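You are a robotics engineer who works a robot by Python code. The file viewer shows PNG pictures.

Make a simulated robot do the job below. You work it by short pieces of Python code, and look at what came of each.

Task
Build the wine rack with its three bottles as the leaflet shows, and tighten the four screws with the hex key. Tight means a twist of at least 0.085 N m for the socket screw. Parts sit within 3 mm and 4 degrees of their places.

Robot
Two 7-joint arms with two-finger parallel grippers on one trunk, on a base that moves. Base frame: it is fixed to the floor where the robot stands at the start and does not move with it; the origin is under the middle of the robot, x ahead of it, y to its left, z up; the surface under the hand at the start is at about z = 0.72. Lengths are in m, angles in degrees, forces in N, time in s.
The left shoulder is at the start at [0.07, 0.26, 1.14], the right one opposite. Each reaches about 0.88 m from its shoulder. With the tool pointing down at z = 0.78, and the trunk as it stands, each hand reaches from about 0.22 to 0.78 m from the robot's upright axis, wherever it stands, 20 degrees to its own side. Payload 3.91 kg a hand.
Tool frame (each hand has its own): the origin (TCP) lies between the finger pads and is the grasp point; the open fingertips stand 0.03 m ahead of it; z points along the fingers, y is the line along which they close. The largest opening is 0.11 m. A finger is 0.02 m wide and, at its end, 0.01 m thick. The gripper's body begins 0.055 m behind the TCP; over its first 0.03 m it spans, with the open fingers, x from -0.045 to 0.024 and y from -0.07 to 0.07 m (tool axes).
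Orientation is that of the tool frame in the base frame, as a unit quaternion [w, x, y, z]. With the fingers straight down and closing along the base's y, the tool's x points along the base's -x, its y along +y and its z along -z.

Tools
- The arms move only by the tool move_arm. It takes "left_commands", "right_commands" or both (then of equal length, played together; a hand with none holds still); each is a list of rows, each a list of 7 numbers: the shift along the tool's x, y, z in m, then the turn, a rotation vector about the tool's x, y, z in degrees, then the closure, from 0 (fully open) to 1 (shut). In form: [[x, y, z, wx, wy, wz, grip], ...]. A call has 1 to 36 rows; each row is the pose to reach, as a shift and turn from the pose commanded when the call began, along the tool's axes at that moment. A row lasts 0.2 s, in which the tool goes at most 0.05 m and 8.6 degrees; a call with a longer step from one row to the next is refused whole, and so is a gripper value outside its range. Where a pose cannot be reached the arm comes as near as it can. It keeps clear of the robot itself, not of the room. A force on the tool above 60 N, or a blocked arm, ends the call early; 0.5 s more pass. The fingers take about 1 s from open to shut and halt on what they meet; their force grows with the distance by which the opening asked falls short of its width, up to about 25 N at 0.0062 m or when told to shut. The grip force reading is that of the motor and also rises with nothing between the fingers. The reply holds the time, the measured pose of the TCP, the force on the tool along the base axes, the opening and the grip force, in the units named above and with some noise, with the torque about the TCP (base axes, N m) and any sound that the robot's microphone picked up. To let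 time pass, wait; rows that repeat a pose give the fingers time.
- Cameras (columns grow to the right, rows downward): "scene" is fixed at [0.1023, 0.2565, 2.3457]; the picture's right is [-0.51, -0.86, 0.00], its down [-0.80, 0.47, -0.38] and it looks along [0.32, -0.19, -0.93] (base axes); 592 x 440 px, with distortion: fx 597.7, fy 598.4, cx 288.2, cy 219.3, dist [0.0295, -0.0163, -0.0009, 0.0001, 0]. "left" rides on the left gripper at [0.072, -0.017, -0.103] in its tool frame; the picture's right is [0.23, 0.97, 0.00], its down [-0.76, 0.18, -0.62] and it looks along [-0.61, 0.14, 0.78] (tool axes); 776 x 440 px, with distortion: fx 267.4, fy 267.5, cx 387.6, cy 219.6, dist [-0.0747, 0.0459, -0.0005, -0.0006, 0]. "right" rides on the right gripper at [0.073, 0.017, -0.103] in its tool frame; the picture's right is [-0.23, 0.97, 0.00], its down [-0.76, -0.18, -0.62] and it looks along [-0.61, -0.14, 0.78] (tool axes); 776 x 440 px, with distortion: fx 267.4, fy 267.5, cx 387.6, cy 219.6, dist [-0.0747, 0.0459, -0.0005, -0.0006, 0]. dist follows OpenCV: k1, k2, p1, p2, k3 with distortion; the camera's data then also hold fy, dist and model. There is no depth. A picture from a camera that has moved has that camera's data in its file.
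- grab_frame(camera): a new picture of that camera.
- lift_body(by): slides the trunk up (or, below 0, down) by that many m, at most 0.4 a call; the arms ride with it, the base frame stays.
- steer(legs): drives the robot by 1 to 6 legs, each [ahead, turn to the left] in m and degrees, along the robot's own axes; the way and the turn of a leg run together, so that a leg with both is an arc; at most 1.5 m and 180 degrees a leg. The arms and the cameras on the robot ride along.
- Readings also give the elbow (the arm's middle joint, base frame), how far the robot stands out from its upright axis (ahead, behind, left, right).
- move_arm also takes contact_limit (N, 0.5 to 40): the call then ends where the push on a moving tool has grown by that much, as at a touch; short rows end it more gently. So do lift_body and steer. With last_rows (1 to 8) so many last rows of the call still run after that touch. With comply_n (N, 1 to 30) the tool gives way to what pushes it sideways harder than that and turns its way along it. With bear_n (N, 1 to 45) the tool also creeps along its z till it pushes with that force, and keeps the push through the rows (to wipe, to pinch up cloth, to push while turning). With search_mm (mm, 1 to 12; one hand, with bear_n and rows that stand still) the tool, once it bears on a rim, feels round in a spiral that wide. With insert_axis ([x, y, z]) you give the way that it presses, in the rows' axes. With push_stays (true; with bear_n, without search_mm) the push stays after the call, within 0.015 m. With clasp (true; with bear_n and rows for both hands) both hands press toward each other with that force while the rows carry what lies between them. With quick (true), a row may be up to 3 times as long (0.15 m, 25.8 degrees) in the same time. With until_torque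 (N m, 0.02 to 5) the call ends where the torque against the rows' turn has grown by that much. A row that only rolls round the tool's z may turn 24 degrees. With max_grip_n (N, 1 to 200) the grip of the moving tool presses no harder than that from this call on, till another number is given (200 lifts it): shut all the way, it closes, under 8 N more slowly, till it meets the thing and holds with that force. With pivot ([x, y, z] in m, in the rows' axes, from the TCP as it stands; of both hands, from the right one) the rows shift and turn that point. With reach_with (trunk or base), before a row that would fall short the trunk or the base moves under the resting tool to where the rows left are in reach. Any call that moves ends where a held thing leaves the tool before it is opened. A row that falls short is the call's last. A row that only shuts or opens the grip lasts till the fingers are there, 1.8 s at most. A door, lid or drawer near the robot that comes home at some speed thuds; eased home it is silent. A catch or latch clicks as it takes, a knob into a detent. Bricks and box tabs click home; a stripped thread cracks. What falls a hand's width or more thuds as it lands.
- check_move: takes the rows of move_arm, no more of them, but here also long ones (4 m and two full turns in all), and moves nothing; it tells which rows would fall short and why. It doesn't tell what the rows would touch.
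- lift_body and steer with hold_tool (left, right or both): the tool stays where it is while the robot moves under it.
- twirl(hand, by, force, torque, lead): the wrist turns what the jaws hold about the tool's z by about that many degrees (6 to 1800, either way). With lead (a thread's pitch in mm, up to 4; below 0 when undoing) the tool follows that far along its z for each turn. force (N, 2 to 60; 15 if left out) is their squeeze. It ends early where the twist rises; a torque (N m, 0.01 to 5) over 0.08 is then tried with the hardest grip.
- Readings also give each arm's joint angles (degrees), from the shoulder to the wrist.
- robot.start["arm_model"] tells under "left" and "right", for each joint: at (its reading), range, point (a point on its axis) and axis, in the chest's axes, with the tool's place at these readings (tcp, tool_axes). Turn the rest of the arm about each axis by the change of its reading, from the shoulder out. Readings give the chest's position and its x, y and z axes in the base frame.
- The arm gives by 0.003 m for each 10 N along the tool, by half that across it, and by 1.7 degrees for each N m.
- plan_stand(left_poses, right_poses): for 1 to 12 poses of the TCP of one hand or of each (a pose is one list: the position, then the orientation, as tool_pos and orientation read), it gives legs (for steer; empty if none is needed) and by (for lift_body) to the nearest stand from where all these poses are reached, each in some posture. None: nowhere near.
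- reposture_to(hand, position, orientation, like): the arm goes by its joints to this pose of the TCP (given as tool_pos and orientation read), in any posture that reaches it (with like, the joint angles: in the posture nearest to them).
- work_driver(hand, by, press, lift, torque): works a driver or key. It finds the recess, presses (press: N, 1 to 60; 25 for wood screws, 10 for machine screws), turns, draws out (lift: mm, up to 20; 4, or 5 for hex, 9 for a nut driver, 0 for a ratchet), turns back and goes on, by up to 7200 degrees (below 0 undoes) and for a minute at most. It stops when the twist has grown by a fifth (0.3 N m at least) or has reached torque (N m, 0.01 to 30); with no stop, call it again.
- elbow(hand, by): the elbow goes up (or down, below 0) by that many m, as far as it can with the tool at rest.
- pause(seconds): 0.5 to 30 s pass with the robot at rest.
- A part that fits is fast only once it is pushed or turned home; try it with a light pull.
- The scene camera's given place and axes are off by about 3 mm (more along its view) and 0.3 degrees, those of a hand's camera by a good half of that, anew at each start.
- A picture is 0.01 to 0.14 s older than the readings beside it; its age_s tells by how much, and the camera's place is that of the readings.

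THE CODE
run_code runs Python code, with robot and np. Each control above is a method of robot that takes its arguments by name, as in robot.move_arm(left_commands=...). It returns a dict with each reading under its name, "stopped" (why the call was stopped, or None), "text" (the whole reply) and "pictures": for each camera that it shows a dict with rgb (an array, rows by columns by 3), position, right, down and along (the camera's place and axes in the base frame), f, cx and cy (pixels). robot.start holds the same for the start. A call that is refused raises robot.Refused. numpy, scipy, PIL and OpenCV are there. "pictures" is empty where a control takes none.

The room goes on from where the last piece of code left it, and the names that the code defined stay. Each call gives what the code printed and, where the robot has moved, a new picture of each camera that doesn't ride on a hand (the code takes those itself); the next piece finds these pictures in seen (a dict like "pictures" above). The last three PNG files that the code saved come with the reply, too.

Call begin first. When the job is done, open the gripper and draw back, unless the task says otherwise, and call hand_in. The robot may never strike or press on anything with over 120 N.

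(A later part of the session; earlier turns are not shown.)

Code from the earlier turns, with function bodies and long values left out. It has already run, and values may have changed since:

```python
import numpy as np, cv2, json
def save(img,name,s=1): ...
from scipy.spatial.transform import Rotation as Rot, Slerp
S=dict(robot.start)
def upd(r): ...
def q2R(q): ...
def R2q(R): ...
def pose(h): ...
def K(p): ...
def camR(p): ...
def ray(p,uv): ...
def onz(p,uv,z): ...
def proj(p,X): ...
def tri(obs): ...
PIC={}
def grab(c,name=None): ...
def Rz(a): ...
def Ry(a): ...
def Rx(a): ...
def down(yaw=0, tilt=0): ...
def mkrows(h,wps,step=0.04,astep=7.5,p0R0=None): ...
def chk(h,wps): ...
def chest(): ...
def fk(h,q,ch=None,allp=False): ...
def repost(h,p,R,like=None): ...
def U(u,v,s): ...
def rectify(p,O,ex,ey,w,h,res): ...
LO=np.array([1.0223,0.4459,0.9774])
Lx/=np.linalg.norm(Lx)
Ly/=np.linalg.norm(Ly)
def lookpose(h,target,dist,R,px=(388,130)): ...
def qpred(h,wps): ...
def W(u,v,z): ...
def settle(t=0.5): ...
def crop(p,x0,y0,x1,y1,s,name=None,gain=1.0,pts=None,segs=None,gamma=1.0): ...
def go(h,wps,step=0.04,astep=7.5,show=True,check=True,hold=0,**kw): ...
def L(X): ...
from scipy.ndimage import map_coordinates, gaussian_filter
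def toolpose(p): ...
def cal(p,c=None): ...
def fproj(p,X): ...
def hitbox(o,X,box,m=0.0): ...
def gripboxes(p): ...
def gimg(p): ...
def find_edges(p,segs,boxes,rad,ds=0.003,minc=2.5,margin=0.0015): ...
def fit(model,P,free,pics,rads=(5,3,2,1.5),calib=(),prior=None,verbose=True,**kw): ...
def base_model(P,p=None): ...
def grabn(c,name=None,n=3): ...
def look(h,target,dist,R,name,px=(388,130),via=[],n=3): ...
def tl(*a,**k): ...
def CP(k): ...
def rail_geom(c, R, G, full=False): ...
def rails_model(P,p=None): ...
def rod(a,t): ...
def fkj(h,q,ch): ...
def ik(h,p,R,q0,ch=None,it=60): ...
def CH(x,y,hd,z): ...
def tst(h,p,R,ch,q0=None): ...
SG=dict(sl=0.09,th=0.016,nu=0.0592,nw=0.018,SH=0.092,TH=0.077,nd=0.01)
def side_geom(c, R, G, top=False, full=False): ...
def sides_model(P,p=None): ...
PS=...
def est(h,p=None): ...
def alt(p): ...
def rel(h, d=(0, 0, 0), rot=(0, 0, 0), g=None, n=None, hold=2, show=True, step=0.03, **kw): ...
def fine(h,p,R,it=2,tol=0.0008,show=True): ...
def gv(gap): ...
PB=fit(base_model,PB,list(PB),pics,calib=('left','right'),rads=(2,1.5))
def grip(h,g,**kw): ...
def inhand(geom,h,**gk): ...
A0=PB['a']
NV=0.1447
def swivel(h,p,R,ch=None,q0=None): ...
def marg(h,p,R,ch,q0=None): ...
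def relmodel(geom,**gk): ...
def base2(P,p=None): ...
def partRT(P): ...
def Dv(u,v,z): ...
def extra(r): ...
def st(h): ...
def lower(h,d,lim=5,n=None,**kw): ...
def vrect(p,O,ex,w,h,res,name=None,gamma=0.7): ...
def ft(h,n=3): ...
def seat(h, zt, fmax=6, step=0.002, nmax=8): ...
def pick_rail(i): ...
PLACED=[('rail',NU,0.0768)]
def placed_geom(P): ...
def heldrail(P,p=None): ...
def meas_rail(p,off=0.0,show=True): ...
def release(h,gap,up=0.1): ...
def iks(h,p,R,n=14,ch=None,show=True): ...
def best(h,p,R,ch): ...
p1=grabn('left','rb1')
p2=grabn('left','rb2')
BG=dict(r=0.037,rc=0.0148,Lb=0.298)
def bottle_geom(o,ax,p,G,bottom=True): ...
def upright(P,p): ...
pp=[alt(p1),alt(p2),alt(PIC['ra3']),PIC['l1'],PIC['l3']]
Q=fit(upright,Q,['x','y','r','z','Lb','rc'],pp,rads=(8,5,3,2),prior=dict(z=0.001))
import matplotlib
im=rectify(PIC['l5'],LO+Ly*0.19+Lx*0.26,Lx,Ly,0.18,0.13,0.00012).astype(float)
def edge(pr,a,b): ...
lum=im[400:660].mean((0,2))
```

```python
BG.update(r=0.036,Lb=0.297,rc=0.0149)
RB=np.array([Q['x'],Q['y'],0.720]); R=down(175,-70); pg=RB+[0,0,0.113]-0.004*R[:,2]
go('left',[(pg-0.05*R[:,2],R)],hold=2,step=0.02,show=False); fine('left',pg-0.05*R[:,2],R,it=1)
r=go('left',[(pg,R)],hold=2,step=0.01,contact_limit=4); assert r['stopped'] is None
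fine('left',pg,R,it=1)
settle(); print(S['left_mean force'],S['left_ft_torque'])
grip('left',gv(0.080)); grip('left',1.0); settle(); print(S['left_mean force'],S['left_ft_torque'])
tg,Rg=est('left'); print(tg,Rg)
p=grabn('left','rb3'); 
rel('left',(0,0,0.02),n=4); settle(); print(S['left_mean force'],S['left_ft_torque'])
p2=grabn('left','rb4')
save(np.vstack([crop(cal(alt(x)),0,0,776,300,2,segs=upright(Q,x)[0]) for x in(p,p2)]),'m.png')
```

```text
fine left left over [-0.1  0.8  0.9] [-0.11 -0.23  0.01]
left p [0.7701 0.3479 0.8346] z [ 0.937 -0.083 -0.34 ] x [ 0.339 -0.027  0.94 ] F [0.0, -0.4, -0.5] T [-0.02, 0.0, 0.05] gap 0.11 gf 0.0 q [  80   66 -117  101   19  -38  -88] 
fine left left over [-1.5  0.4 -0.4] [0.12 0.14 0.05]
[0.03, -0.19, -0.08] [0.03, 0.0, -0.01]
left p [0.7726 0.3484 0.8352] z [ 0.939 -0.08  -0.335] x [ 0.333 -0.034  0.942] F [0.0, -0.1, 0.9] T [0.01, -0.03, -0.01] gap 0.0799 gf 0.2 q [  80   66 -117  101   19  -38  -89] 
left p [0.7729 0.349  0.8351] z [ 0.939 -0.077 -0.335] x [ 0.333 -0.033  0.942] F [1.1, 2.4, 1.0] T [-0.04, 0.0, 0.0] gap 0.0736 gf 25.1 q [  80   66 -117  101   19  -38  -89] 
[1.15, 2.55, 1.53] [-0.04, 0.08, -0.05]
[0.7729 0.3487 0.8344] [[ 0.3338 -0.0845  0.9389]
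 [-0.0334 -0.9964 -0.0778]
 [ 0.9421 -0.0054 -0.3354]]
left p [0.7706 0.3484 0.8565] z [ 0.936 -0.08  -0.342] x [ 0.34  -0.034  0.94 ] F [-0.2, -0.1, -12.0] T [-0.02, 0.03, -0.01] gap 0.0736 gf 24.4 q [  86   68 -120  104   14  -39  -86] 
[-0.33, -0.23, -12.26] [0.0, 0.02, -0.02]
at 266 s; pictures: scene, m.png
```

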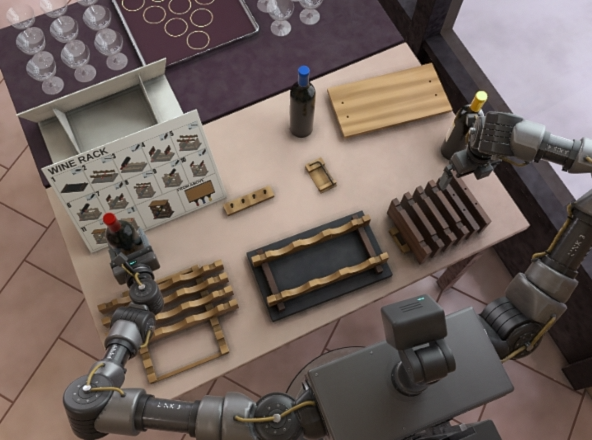

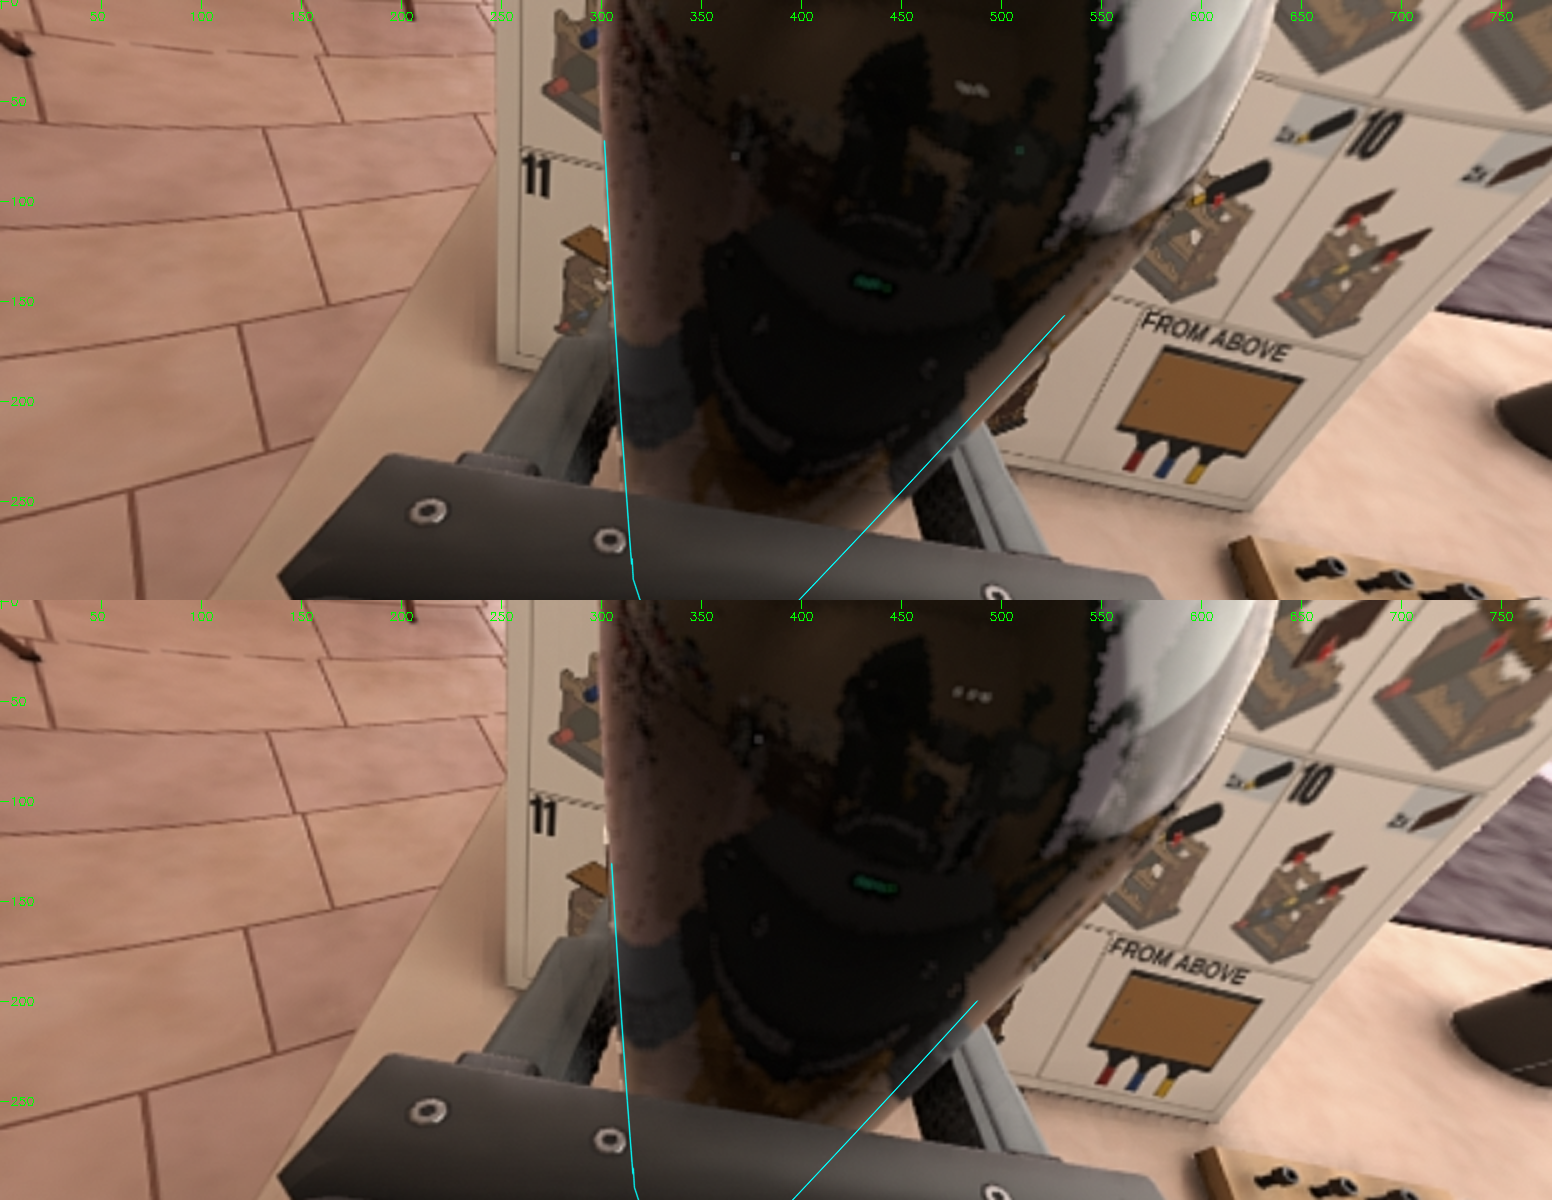

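```python
BH=dict(o=Rg.T@(RB-tg),ax=Rg.T@np.array([0,0,1.])); print(BH)
def com_off(h):
    F=[];T=[]
    for i in range(6): settle(); F.append(S[h+'_mean force']); T.append(S[h+'_ft_torque'])
    t,R=est(h); F=np.mean(F,0);T=np.mean(T,0); ax=R@BH['ax']; o=R@BH['o']
    a=np.cross(ax,F); s=a@(T-np.cross(o,F))/(a@a); print('F',F,'T',T,'com from foot',round(s,4),'tcp from foot',round(-BH['o']@BH['ax'],4))
go('left',[([0.76,0.345,0.92],down(175,-70)),([0.68,0.30,0.98],down(175,-60))],hold=1,step=0.02,astep=4)
go('left',[([0.64,0.26,0.98],down(155,-20))],hold=2,step=0.02,astep=4); com_off('left')
p3=grabn('left','rb5'); save(np.vstack([p2['rgb'][:300],p3['rgb'][:300]]),'m.png')
```

```text
{'o': array([-0.1072,  0.0006,  0.0401]), 'ax': array([ 0.9421, -0.0054, -0.3354])}
left p [0.6795 0.3003 0.9803] z [ 0.864 -0.071 -0.498] x [ 0.496 -0.039  0.867] F [0.2, -1.0, -11.9] T [-0.01, 0.03, 0.01] gap 0.0736 gf 24.5 q [ 113   70 -110  130  -53  -45  -39] 
left p [0.6404 0.2611 0.9794] z [ 0.306 -0.148 -0.941] x [ 0.85  -0.402  0.34 ] F [0.9, -0.4, -11.2] T [-0.01, 0.01, 0.0] gap 0.0736 gf 25.2 q [ 124   55 -112  114  -73    6  -47] 
F [ -0.1283  -0.0683 -12.035 ] T [0.0017 0.015  0.005 ] com from foot 0.1144 tcp from foot 0.1144
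at 275 s; pictures: scene, m.png
```

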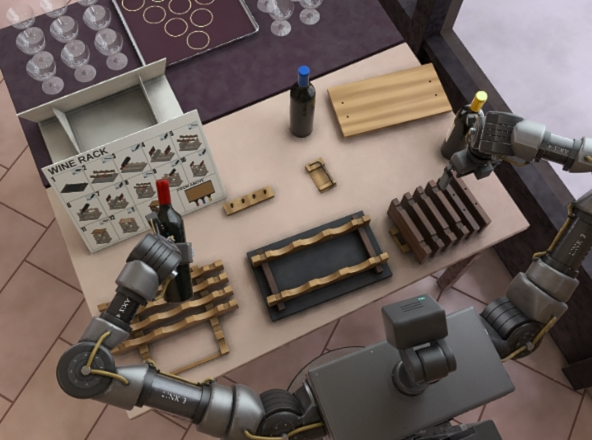

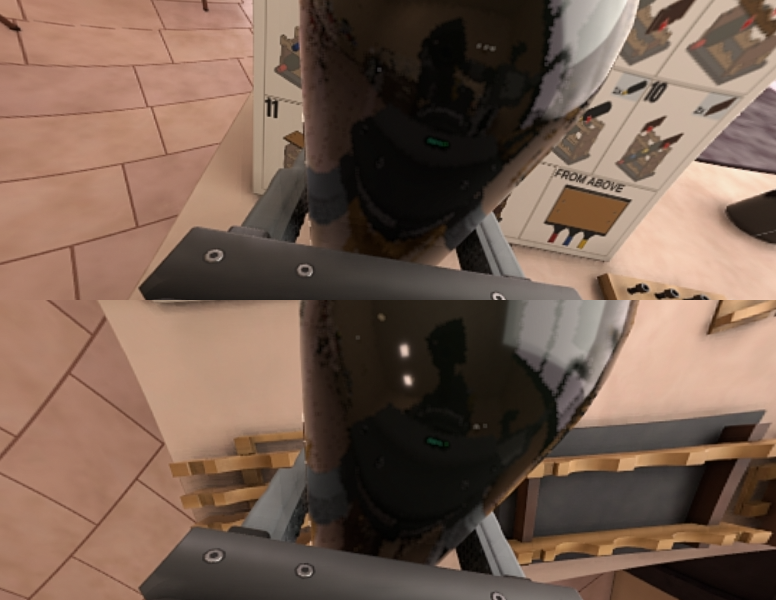

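```python
def bottle_pose(v,zax,ufoot=0.0977):
    R=down(A0,20); ax=R@BH['ax']; want=Dv(-1,0,0)
    rv=np.cross(ax,want); R=Rot.from_rotvec(rv).as_matrix()@R
    return W(ufoot,v,zax)-R@BH['o'],R
pb,Rb=bottle_pose(0.0884,0.095); print(L(pb))
go('left',[([0.58,0.15,0.96],down(90,5))],hold=1,step=0.02,astep=5)
wp=[(pb+[0.02,0.04,0.12],down(35,18)),(pb+[0,0,0.08],Rb)]
chk('left',wp+[(pb,Rb)]); qpred('left',wp+[(pb,Rb)])
```

```text
[-0.0167  0.0884  0.0968]
left p [0.5812 0.1501 0.9599] z [ 0.001  0.086 -0.996] x [ 0.004 -0.996 -0.086] F [0.7, -0.1, -11.9] T [0.0, 0.0, 0.01] gap 0.0736 gf 25.1 q [ 126   28 -122  113  -71   24  -91] 
every row is in reach
[0.517 0.048 0.937] [ 127.    6. -118.  125.  -68.   11. -114.] 0.0 16
[0.497 0.008 0.897] [ 120.    6. -115.  132.  -65.   -8. -148.] 0.0 12
[0.497 0.008 0.817] [ 107.    3. -120.  129.  -67.  -20. -149.] 0.0 15
at 278 s; pictures: scene
```

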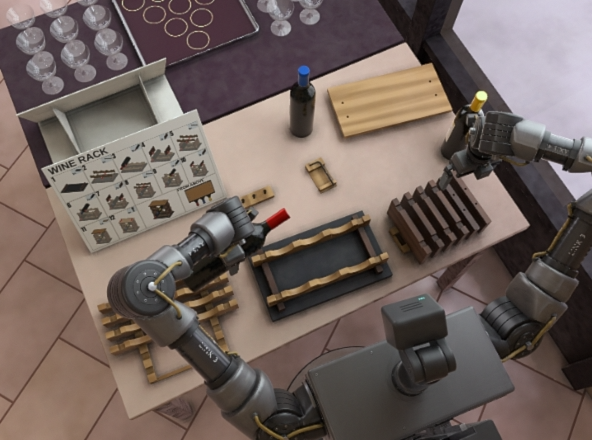

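```python
go('left',wp+[(pb+[0,0,0.03],Rb)],hold=2,step=0.02,astep=5); print(S['left_elbow'])
go('left',[(pb+[0,0,0.013],Rb)],hold=2,step=0.01,show=False); fine('left',pb+[0,0,0.012],Rb,it=1)
p=tl('right',W(-0.045,0.088,0.1),0.3,down(90+A0+10,20),'v1',px=(388,170),via=[([0.46,-0.35,0.98],down(130,0))])
def lying(P,p):
    c=np.array([P['x'],P['y'],0.72+P['dz']]); R=Rz(P['a'])
    ax=R@Rz(P['ba'])@Ry(P['bp'])@np.array([-1,0,0]); o=c+R@np.array([P['bu'],P['bv'],P['bz']])
    s,b=bottle_geom(o,ax,p,BG); s2,b2=placed_geom(P)
    return s+s2,b2+P.get('occ',[])
t,Rr=est('left'); o=L(t+Rr@BH['o']); print(o,Rz(A0).T@Rr@BH['ax'])
P=dict(x=PB['x'],y=PB['y'],a=PB['a'],dz=0,bu=o[0],bv=o[1],bz=o[2],ba=0,bp=0,occ=gripboxes(grabn('left',n=1)))
crop(cal(alt(p)),150,0,650,280,3,'m.png',segs=lying(P,p)[0]);
```

```text
left p [0.4963 0.0088 0.8461] z [ 0.326 -0.053 -0.944] x [-0.93   0.159 -0.33 ] F [0.1, -1.0, -12.2] T [-0.01, -0.01, 0.01] gap 0.0736 gf 24.7 q [ 114    3 -120  130  -64  -16 -148] 
[0.5188, 0.1691, 1.2401]
fine left left over [ 0.6  1.4 -0.2] [ 0.11  0.07 -0.04]
v1 tcp [ 0.4542 -0.1032  0.9482] err [-1.   0.2 -1.9] [0.11 0.14 0.02] camdiff base [ 1.5 -0.4 -0.2] rot [ 0.19 -0.01  0.1 ]
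[0.0972 0.087  0.1075] [-1.     -0.0008 -0.0015]
at 290 s; pictures: scene, m.png
```

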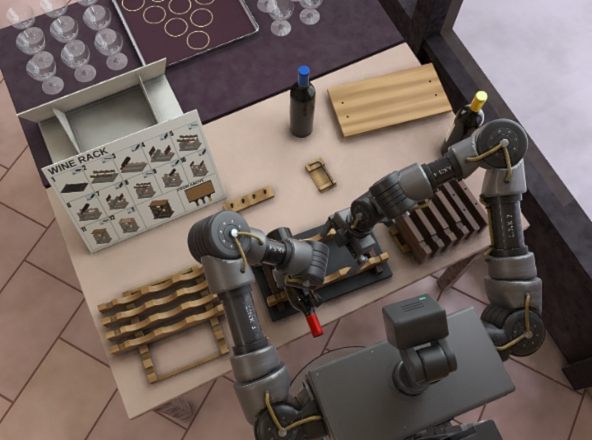

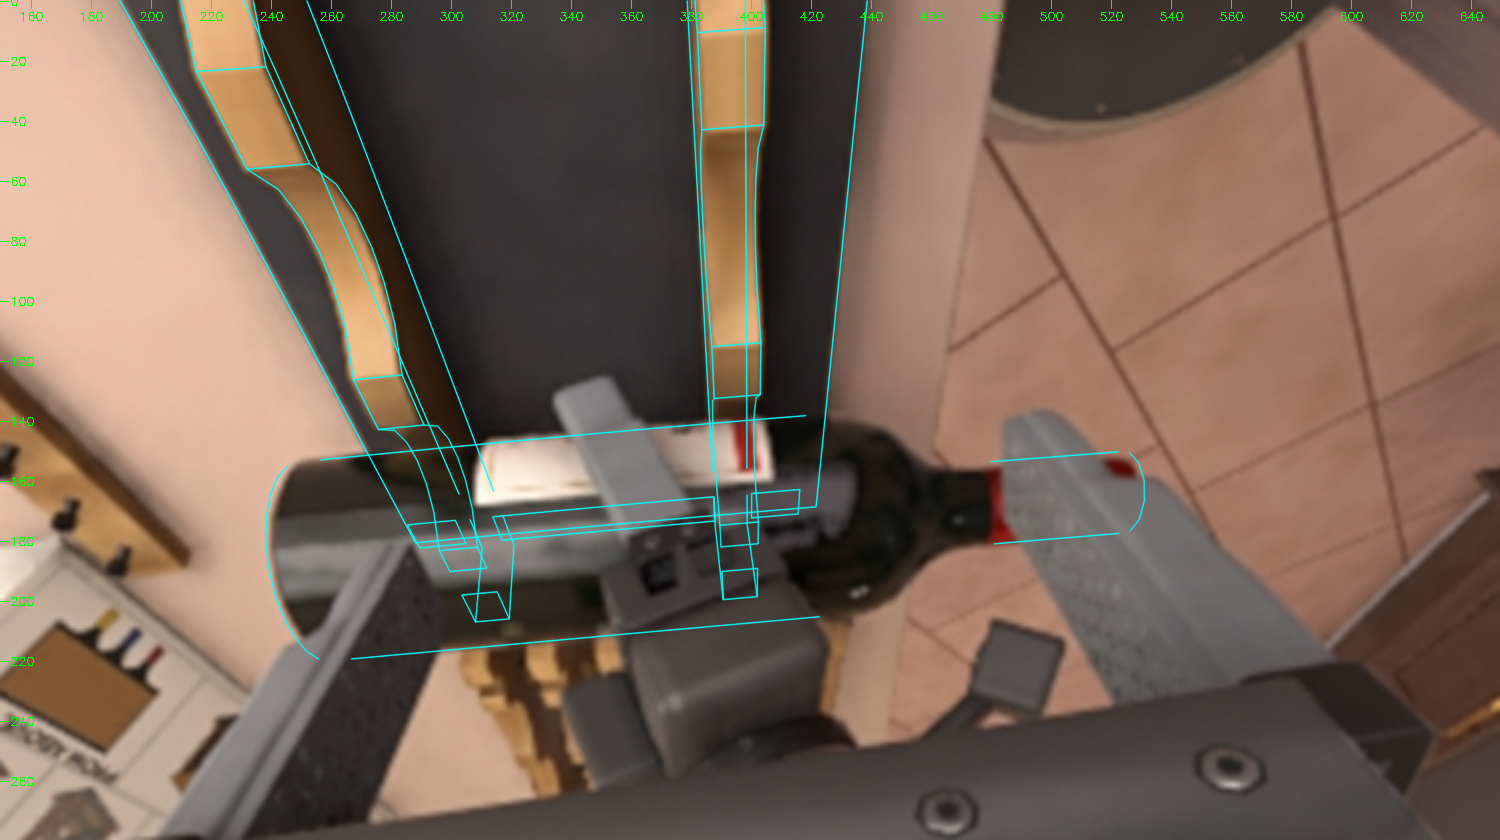

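```python
p=tl('right',W(-0.05,0.088,0.1),0.32,down(90+A0+10,-5),'v1',px=(388,100))
def meas_bottle(p,h=None,v=None,z=None,show=True):
    if h: t,Rr=est(h); o=L(t+Rr@BH['o']); occ=gripboxes(grabn(h,n=1))
    else: o=[0.0977,v,z]; occ=[]
    P=dict(x=PB['x'],y=PB['y'],a=PB['a'],dz=0,bu=o[0],bv=o[1],bz=o[2],ba=0,bp=0,occ=occ)
    P=fit(lying,P,['x','y','a','dz','bu','bv','bz','ba','bp'],[alt(p)],rads=(5,3,2,1.5),prior=dict(dz=0.0007,bv=0.0007,bz=0.001,ba=0.5,bp=0.5),ds=0.002)
    if show: crop(cal(alt(p)),150,0,650,280,3,'m.png',segs=lying(P,p)[0])
    return P
P=meas_bottle(p,'left')
```

```text
v1 SKIP right hand would fall short: row 2, 3, 4, 5, 6 (row 2: the arm would meet the other arm; short by 0.037 m and 6.0 degrees; no clear posture reaches the last pose from here; it does with the base 0.2 m
Traceback (most recent call last):
  File "code66", line 10, in <module>
    P=meas_bottle(p,'left')
  File "code66", line 7, in meas_bottle
    P=fit(lying,P,['x','y','a','dz','bu','bv','bz','ba','bp'],[alt(p)],rads=(5,3,2,1.5),prior=dict(dz=0.0007,bv=0.0007,bz=0.001,ba=0.5,bp=0.5),ds=0.002)
                                                               ~~~^^^
  File "code36", line 17, in alt
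    if 'tcp' not in p or p.get('alt'): return p
       ^^^^^^^^^^^^^^
TypeError: argument of type 'NoneType' is not iterable
at 290 s; pictures: scene
```

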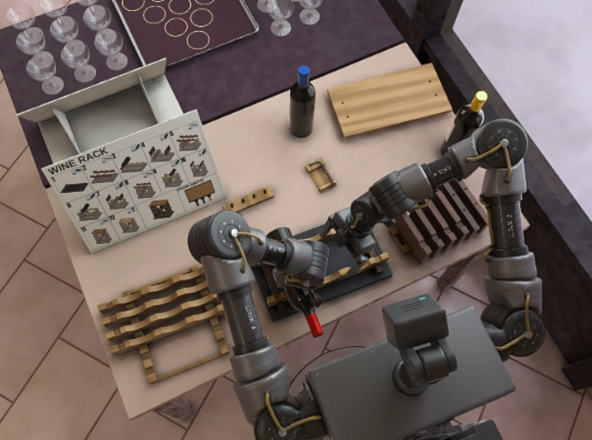

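```python
grip('right',0.97); settle(); p=grabn('right','v1'); P=meas_bottle(p,'left')
```

```text
right p [ 0.4543 -0.1031  0.9489] z [-0.007  0.342 -0.939] x [ 0.009 -0.939 -0.343] F [1.3, 0.1, -0.6] T [-0.02, 0.0, 0.02] gap 0.0043 gf 0.1 q [ 116   18 -104  123  -51   15  100] 
n [813] med [0.44]
{'x': (0.4993, 0.0001), 'y': (-0.0823, 0.0001), 'a': (-9.77, 0.0507), 'dz': (0.0014, 0.0002), 'bu': (0.0952, 0.0005), 'bv': (0.0893, 0.0009), 'bz': (0.1045, 0.0008), 'ba': (-0.5602, 0.3308), 'bp': (-0.3188, 0.2689)}
at 293 s; pictures: scene, m.png
```

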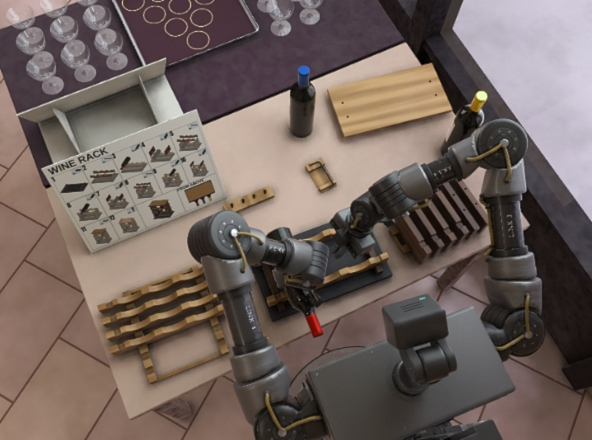

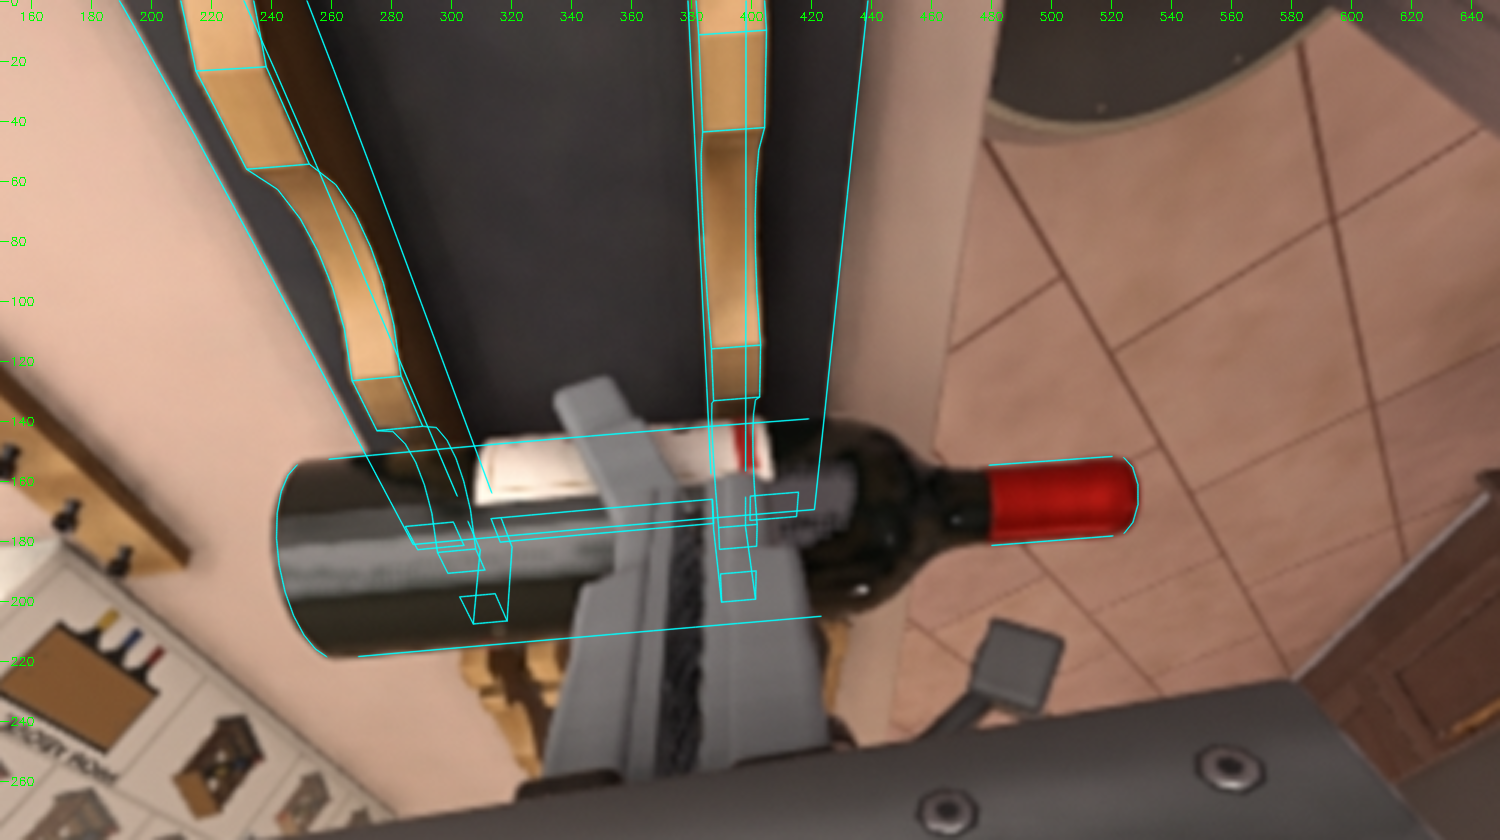

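```python
def lying(P,p):
    c=np.array([P['x'],P['y'],0.72+P['dz']]); R=Rz(P['a'])
    ax=R@Rz(P['ba'])@Ry(P['bp'])@np.array([-1,0,0]); m=c+R@np.array([P['bm'],P['bv'],P['bz']])
    s,b=bottle_geom(m-ax*P['Lb']/2,ax,p,dict(BG,Lb=P['Lb'])); s2,b2=placed_geom(P)
    cam=np.array(p['position']); bx=(m,R,(-0.09,-0.037,-0.037),(0.15,0.037,0.037))
    s3=[]
    for a,b in s2:
        n=max(1,int(round(np.linalg.norm(b-a)/0.02))) if 'keep' not in P else None
        s3.append((a,b))
    return s+s3,b2+P.get('occ',[])+[(m,R,(-0.06,-0.025,-0.025),(0.14,0.025,0.025))]
def meas_bottle(p,h=None,v=None,z=None,show=True):
    if h: t,Rr=est(h); o=L(t+Rr@BH['o']); occ=gripboxes(grabn(h,n=1))
    else: o=[0.0977,v,z]; occ=[]
    P=dict(x=PB['x'],y=PB['y'],a=PB['a'],dz=0,bm=o[0]-0.1485,bv=o[1],bz=o[2],ba=0,bp=0,Lb=0.296,occ=occ)
    P=fit(lying,P,['x','y','a','dz','bm','bv','bz','ba','bp','Lb'],[alt(x) for x in(p if isinstance(p,list) else [p])],rads=(5,3,2,1.5),prior=dict(a=0.02,dz=0.0005,bv=0.0005,bz=0.0007,ba=0.5,bp=0.5),ds=0.003)
    if isinstance(p,list): p=p[0]
    if show: crop(cal(alt(p)),150,0,650,280,3,'m.png',segs=lying(P,p)[0])
    return P
P=meas_bottle(p,'left',show=False)
e=Dv(-0.0507-P['bm'],0.0884-P['bv'],0); print(e*1000)
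rel('left',e+[0,0,-0.005],hold=2,show=False); ft('left',1)
for i in range(8):
    rel('left',(0,0,-0.002),hold=2,show=False); F,T=ft('left',1)
    if F[2]>-2: break
p=grabn('right','v2'); P=meas_bottle(p,'left')
```

```text
n [497] med [0.42]
{'x': (0.4993, 0.0001), 'y': (-0.0823, 0.0002), 'a': (-9.74, 0.0697), 'dz': (0.0014, 0.0002), 'bm': (-0.0492, 0.0009), 'bv': (0.0841, 0.001), 'bz': (0.1087, 0.0009), 'ba': (2.2, 0.5918), 'bp': (1.8221, 0.4858), 'Lb': (0.2875, 0.0015)}
[-0.7628  4.5111  0.    ]
tcp [-18.9  91.5 103.2] F [ -0.1   0.2 -12. ] T [ 0.01  0.   -0.03]
tcp [-18.   91.9 101.7] F [ 0.5 -2.  -8.9] T [ 0.04 -0.04  0.  ]
tcp [-17.2  90.7 100. ] F [-0.7 -2.2 -7.4] T [ 0.08 -0.04 -0.01]
tcp [-18.1  90.3  99.9] F [ 0.2 -4.  -4.1] T [ 0.12 -0.    0.05]
tcp [-18.4  89.4  98.3] F [-0.2 -5.3 -1.1] T [0.19 0.01 0.06]
n [490] med [0.48]
{'x': (0.4989, 0.0001), 'y': (-0.0824, 0.0002), 'a': (-9.6, 0.0711), 'dz': (0.001, 0.0002), 'bm': (-0.061, 0.0011), 'bv': (0.0918, 0.0013), 'bz': (0.0929, 0.0012), 'ba': (-5.15, 0.7322), 'bp': (-4.2, 0.6254), 'Lb': (0.3022, 0.0028)}
at 299 s; pictures: scene, m.png
```

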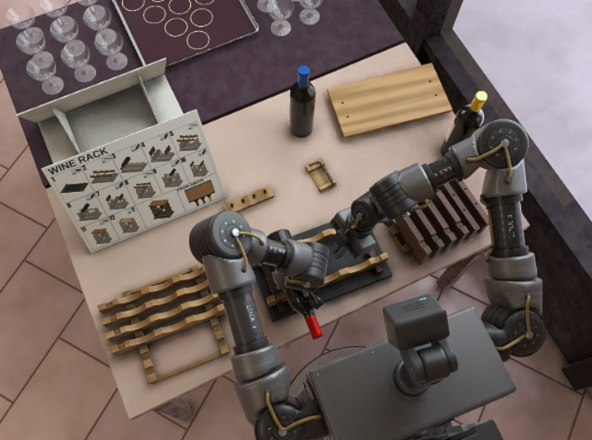

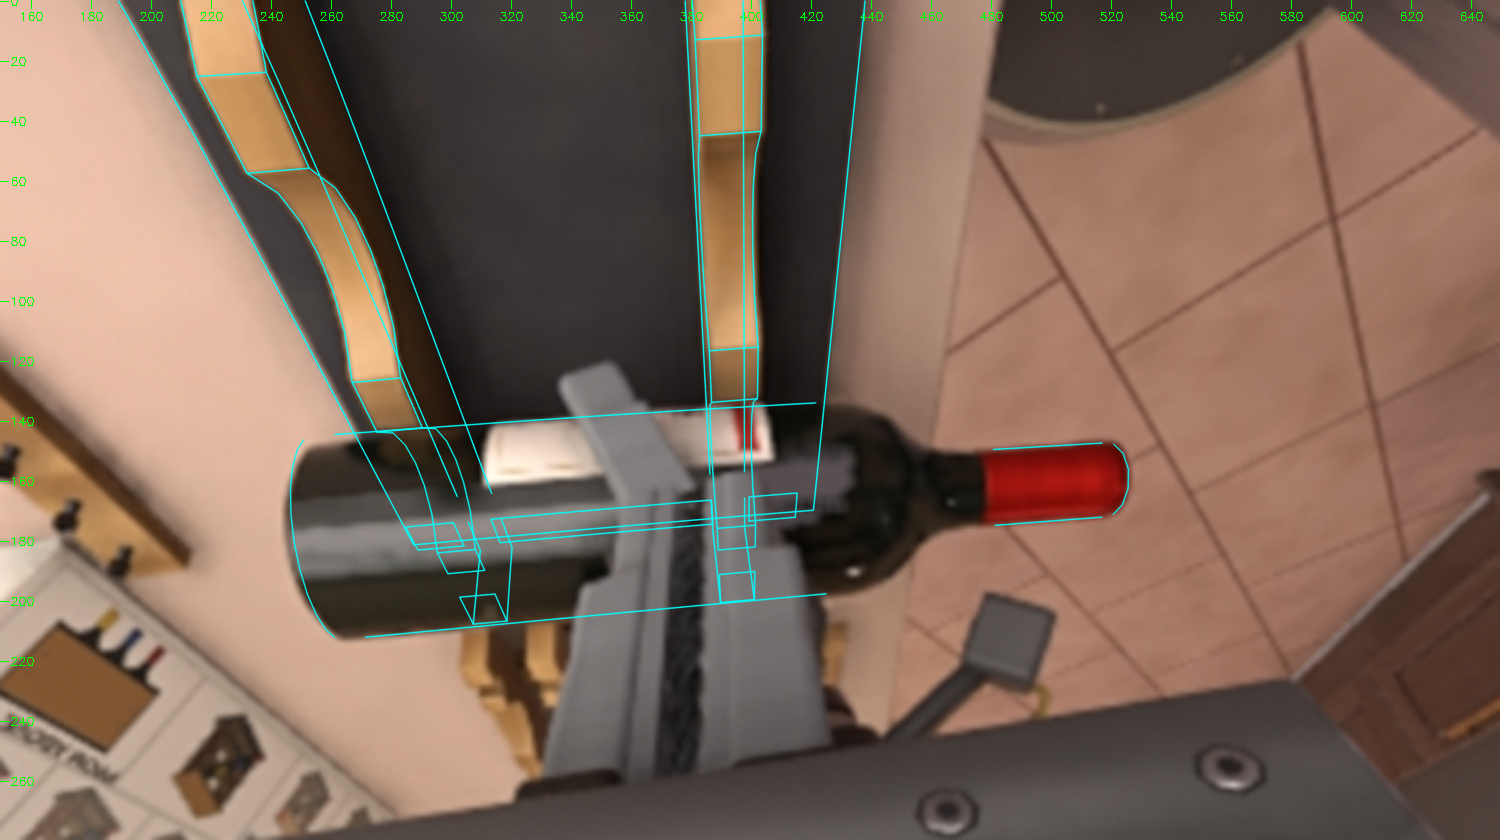

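```python
rel('left',Dv(0.0008,-0.002,-0.0005),hold=2,show=False); F,T=ft('left',1)
for i in range(5):
    if F[2]>-1.5: break
    rel('left',Dv(0,np.clip(F[1]*0.00015,-0.001,0.001),-0.0012),hold=2,show=False); F,T=ft('left',1)
grip('left',gv(0.088)); ft('left',1)
t,R=est('left'); r=rel('left',-R[:,2]*0.05,n=5,contact_limit=5); assert r['stopped'] is None
rel('left',(0.02,0.08,0.06),show=False)
go('left',[([0.55,0.3,0.97],down(90,0))],show=False)
p=grabn('right','v2')
grip('right',0)
p2=tl('right',W(-0.05,0.088,0.1),0.3,down(90+A0+10,-10),'v3',px=(388,100))
def meas_bottle(p,h=None,v=None,z=None,show=True):
    if h: t,Rr=est(h); o=L(t+Rr@BH['o']); occ=gripboxes(grabn(h,n=1))
    else: o=[0.0977,v,z]; occ=[]
    P=dict(x=PB['x'],y=PB['y'],a=PB['a'],dz=0,bm=o[0]-0.1485,bv=o[1],bz=o[2],ba=0,bp=0,Lb=0.295,occ=occ)
    P=fit(lying,P,['x','y','dz','bm','bv','bz','Lb'],[alt(p)],rads=(5,3,2,1.5),prior=dict(dz=0.0005,bv=0.0002,bz=0.0005),ds=0.003)
    if show: crop(cal(alt(p)),150,0,650,280,3,'m.png',segs=lying(P,p)[0])
    return P
P=meas_bottle(p,None,0.0884,0.096,False); P=meas_bottle(p2,None,0.0884,0.096)
```

```text
tcp [-18.1  88.6  98.2] F [-0.8 -5.  -2.9] T [0.13 0.02 0.05]
tcp [-18.1  88.4  96.1] F [-0.9 -4.4 -0. ] T [0.06 0.05 0.04]
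left p [0.4954 0.01   0.8177] z [ 0.331 -0.057 -0.942] x [-0.929  0.156 -0.336] F [-0.6, -0.3, 0.5] T [0.0, -0.01, 0.03] gap 0.0876 gf 0.1 q [ 110    2 -123  129  -63  -20 -148] 
tcp [-18.7  89.3  97.9] F [-0.  -0.4  0.1] T [-0.01 -0.02  0.01]
left p [0.4796 0.0137 0.8599] z [ 0.331 -0.058 -0.942] x [-0.928  0.158 -0.336] F [-0.2, 0.0, 0.1] T [0.0, 0.02, -0.02] gap 0.0876 gf 0.2 q [ 116    2 -119  135  -65  -15 -143] 
right p [ 0.4547 -0.1047  0.9493] z [-0.007  0.342 -0.939] x [ 0.009 -0.939 -0.343] F [1.0, 0.2, 0.2] T [-0.01, 0.03, -0.01] gap 0.11 gf 0.1 q [ 116   18 -104  123  -51   15  100] 
v3 SKIP right hand would fall short: row 5, 6, 7 (row 5: the arm would meet the robot's body; short by 0.025 m and 5.0 degrees; no clear posture reaches the last pose from here; it does with the base 0.3 m ah
n [469] med [0.49]
{'x': (0.4998, 0.0001), 'y': (-0.0815, 0.0002), 'dz': (0.0016, 0.0002), 'bm': (-0.0528, 0.0002), 'bv': (0.0833, 0.0007), 'bz': (0.0976, 0.0007), 'Lb': (0.2875, 0.0011)}
Traceback (most recent call last):
  File "code69", line 20, in <module>
    P=meas_bottle(p,None,0.0884,0.096,False); P=meas_bottle(p2,None,0.0884,0.096)
                                                ~~~~~~~~~~~^^^^^^^^^^^^^^^^^^^^^^
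  File "code69", line 17, in meas_bottle
    P=fit(lying,P,['x','y','dz','bm','bv','bz','Lb'],[alt(p)],rads=(5,3,2,1.5),prior=dict(dz=0.0005,bv=0.0002,bz=0.0005),ds=0.003)
                                                      ~~~^^^
  File "code36", line 17, in alt
    if 'tcp' not in p or p.get('alt'): return p
       ^^^^^^^^^^^^^^
TypeError: argument of type 'NoneType' is not iterable
at 313 s; pictures: scene
```

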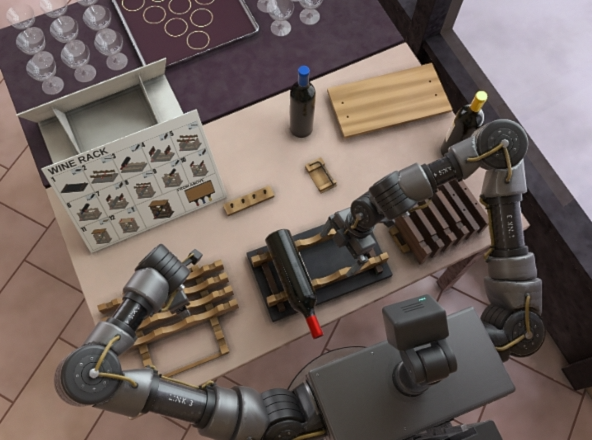

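```python
go('right',[([0.46,-0.33,0.99],down(130,0))],show=False)
upd(robot.lift_body(by=0.08)); settle()
pa=tl('left',W(0.07,0.088,0.1),0.27,down(90+A0,-15),'e1',px=(388,110),via=[([0.57,0.12,1.02],down(85,0))])
pb_=tl('left',W(-0.1,0.088,0.1),0.27,down(90+A0,-15),'e2',px=(388,110))
def meas_bottle(ps,h=None,v=None,z=None,show=True,free=()):
    if h: t,Rr=est(h); o=L(t+Rr@BH['o']); occ=gripboxes(grabn(h,n=1))
    else: o=[0.0977,v,z]; occ=[]
    out=[]
    for p in ps:
        P=dict(x=PB['x'],y=PB['y'],a=PB['a'],dz=0,bm=o[0]-0.1485,bv=o[1],bz=o[2],ba=0,bp=0,Lb=0.295,occ=occ)
        P=fit(lying,P,['x','y','dz','bm','Lb',*free],[alt(p)],rads=(5,3,2,1.5),ds=0.003); print('   foot',round((P['bm']+P['Lb']/2)*1000,1),'tip',round((P['bm']-P['Lb']/2)*1000,1))
        out.append(crop(cal(alt(p)),60,0,760,260,2,segs=lying(P,p)[0]))
    if show: save(np.vstack(out),'m.png')
    return P
P=meas_bottle([x for x in(pa,pb_,p) if x],None,0.0884,0.0965)
```

```text
e1 tcp [0.5917 0.0316 0.9742] err [ 2.2 -0.5  2.9] [-0.09  0.02  0.17] camdiff base [-0.6 -1.   0.1] rot [-0.02  0.02 -0.04]
e2 tcp [0.4198 0.0595 0.9731] err [-2.  -0.4  1.8] [-0.09  0.02  0.17] camdiff base [ 0.6 -1.  -0.6] rot [ 0.    0.11 -0.12]
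n [581] med [0.39]
{'x': (0.5006, 0.0001), 'y': (-0.0809, 0.0001), 'dz': (0.0005, 0.0003), 'bm': (-0.0493, 0.0003), 'Lb': (0.2974, 0.0006)}
   foot 99.4 tip -197.9
n [462] med [0.47]
{'x': (0.4997, 0.0001), 'y': (-0.0814, 0.0001), 'dz': (0.0016, 0.0003), 'bm': (-0.0533, 0.0002), 'Lb': (0.2919, 0.0005)}
   foot 92.7 tip -199.2
n [453] med [0.5]
{'x': (0.4998, 0.0001), 'y': (-0.0815, 0.0002), 'dz': (0.0015, 0.0002), 'bm': (-0.0522, 0.0002), 'Lb': (0.2934, 0.0005)}
   foot 94.5 tip -198.9
at 322 s; pictures: scene, m.png
```

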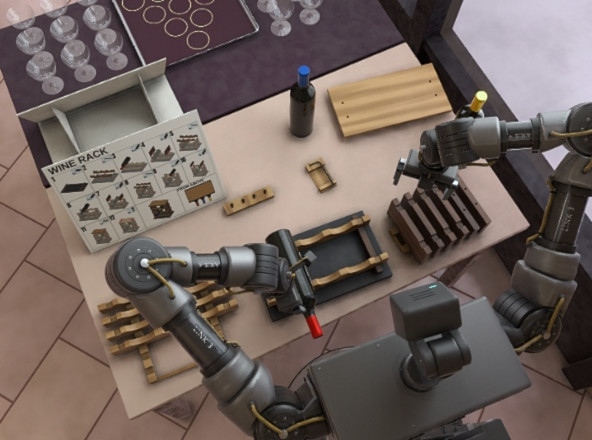

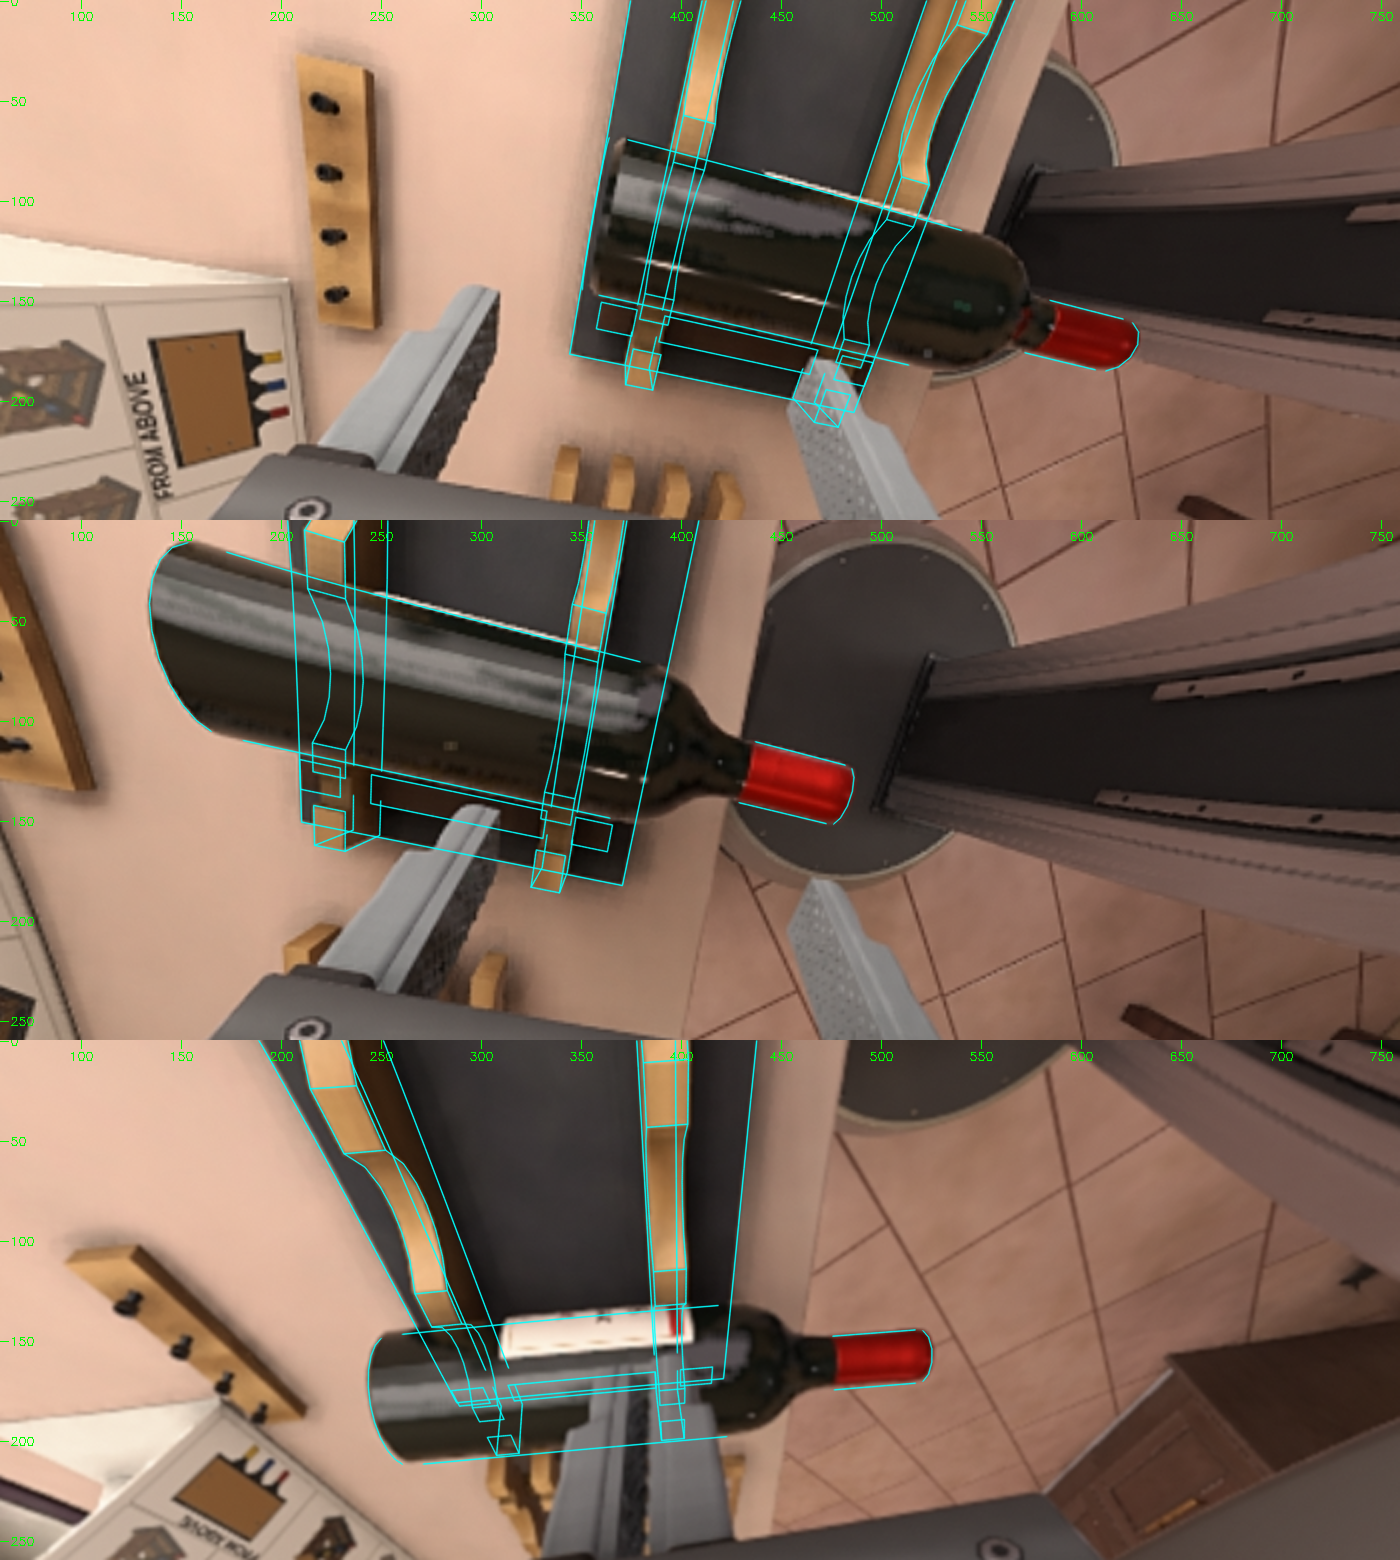

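```python
PLACED.append(('bottle',0.0884,0.0965))
go('left',[([0.5,0.3,1.0],down(150,0))],show=False)
rel('right',(0,0,-0.05),show=False)
r=upd(robot.steer(legs=[[0,9.4]])); print(r['stopped'],S['robot x, y, heading'],S['chest position'])
settle()
SG.update(sl=0.0893,th=0.0162,nu=0.0592,nw=0.0177,SH=0.094,TH=0.078,nd=0.008)
def hover_side(i):
    zt=PS['z' if i<4 else 'zt']; R=down(180+PS[f'a{i}']); c=np.array([PS[f'x{i}'],PS[f'y{i}'],0.90])
    go('right',[(c+[0,0,0.03],R,gv(0.028)),(c,R)],hold=2,show=False); settle()
    p=grabn('right','p1'); ids=PS['ids']
    def m(P,p): 
        Q=dict(PS); Q['z']=PS['z']+P['dz']; Q['zt']=PS['zt']+P['dz']
        for j in ids: Q[f'x{j}']=PS[f'x{j}']+P['dx']; Q[f'y{j}']=PS[f'y{j}']+P['dy']
        return sides_model(Q)
    Q=fit(m,dict(dx=0,dy=0,dz=0),['dx','dy','dz'],[alt(p)],rads=(4,3,2,1.5),ds=0.004)
    crop(cal(alt(p)),150,0,700,280,2,'m.png',segs=m(Q,p)[0],gamma=0.7)
    return Q
Qs=hover_side(0)
```

```text
None [0.0604, -0.0079, 0.3] [0.0599, -0.0107, 1.1819]
n [415] med [0.34]
{'dx': (0.0007, 0.0001), 'dy': (0.0012, 0.0001), 'dz': (0.0005, 0.0001)}
at 331 s; pictures: scene, m.png
```

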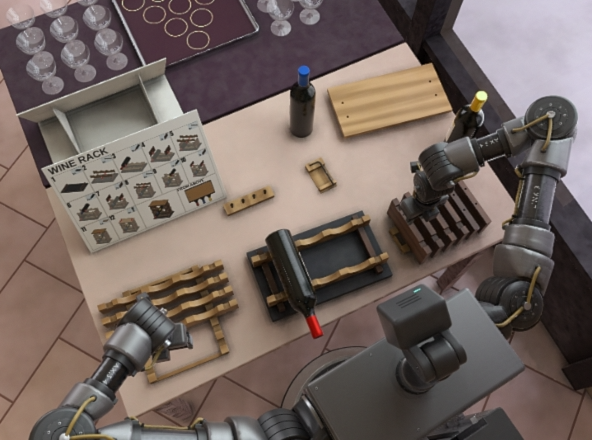

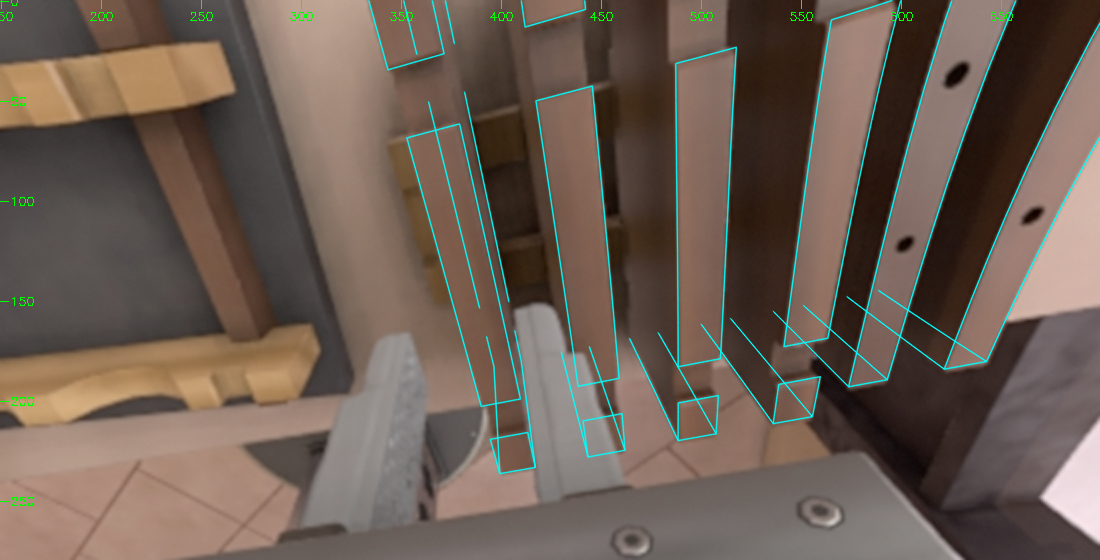

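```python
def pick_side(i,Q,depth=0.022):
    zt=PS['z' if i<4 else 'zt']; R=down(180+PS[f'a{i}']); c=np.array([PS[f'x{i}']+Q['dx']/2,PS[f'y{i}']+Q['dy']/2,zt+0.038])
    go('right',[(c,R,gv(0.027))],hold=3,step=0.015,show=False); fine('right',c,R,it=1,tol=0.001)
    c[2]=zt+0.03-depth
    r=rel('right',(0,0,c[2]-est('right')[0][2]),contact_limit=5,show=False); assert r['stopped'] is None
    t,_=est('right')
    if np.abs(t-c).max()>0.001: rel('right',(c-t)*0.7,hold=3,show=False)
    grip('right',1.0); t,_=est('right'); off=Rz(PS[f'a{i}']).T@(np.array([c[0],c[1],zt])-t); print('side from tcp',off*1000)
    assert 0.013<S['right_finger_gap']<0.017
    r=rel('right',(0,0,0.015),n=3,contact_limit=8,show=False); assert r['stopped'] is None
    rel('right',(0,0,0.105),n=6,show=False); settle(); print('weight',S['right_mean force'],S['right_ft_torque'])
    PS['ids']=[j for j in PS['ids'] if j!=i]
    return off
offs=pick_side(0,Qs)
R=down(180+A0)
ZS1=0.0768-0.016+0.094   # top of a seated first side
zt=ZS1-offs[2]; print(zt)
wp=[(W(0,-0.15,0.27),R),(W(0,NV,0.27),R),(W(-offs[0],NV,zt+0.04),R)]
chk('right',wp+[(W(0,NV,zt),R)])
```

```text
fine right left over [-0.9  1.2 -0.2] [0.2  0.19 0.1 ]
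right p [ 0.445  -0.3404  0.831 ] z [ 0.004 -0.004 -1.   ] x [ 0.999 -0.054  0.004] F [0.2, 0.3, 0.4] T [0.01, -0.02, -0.03] gap 0.0153 gf 24.8 q [  99   50 -125  128  -64  -13  -13] 
side from tcp [-0.4518  0.5382 -7.9639]
weight [0.25, 0.15, -1.37] [-0.02, 0.03, 0.0]
0.16276391578206967
every row is in reach
at 340 s; pictures: scene
```

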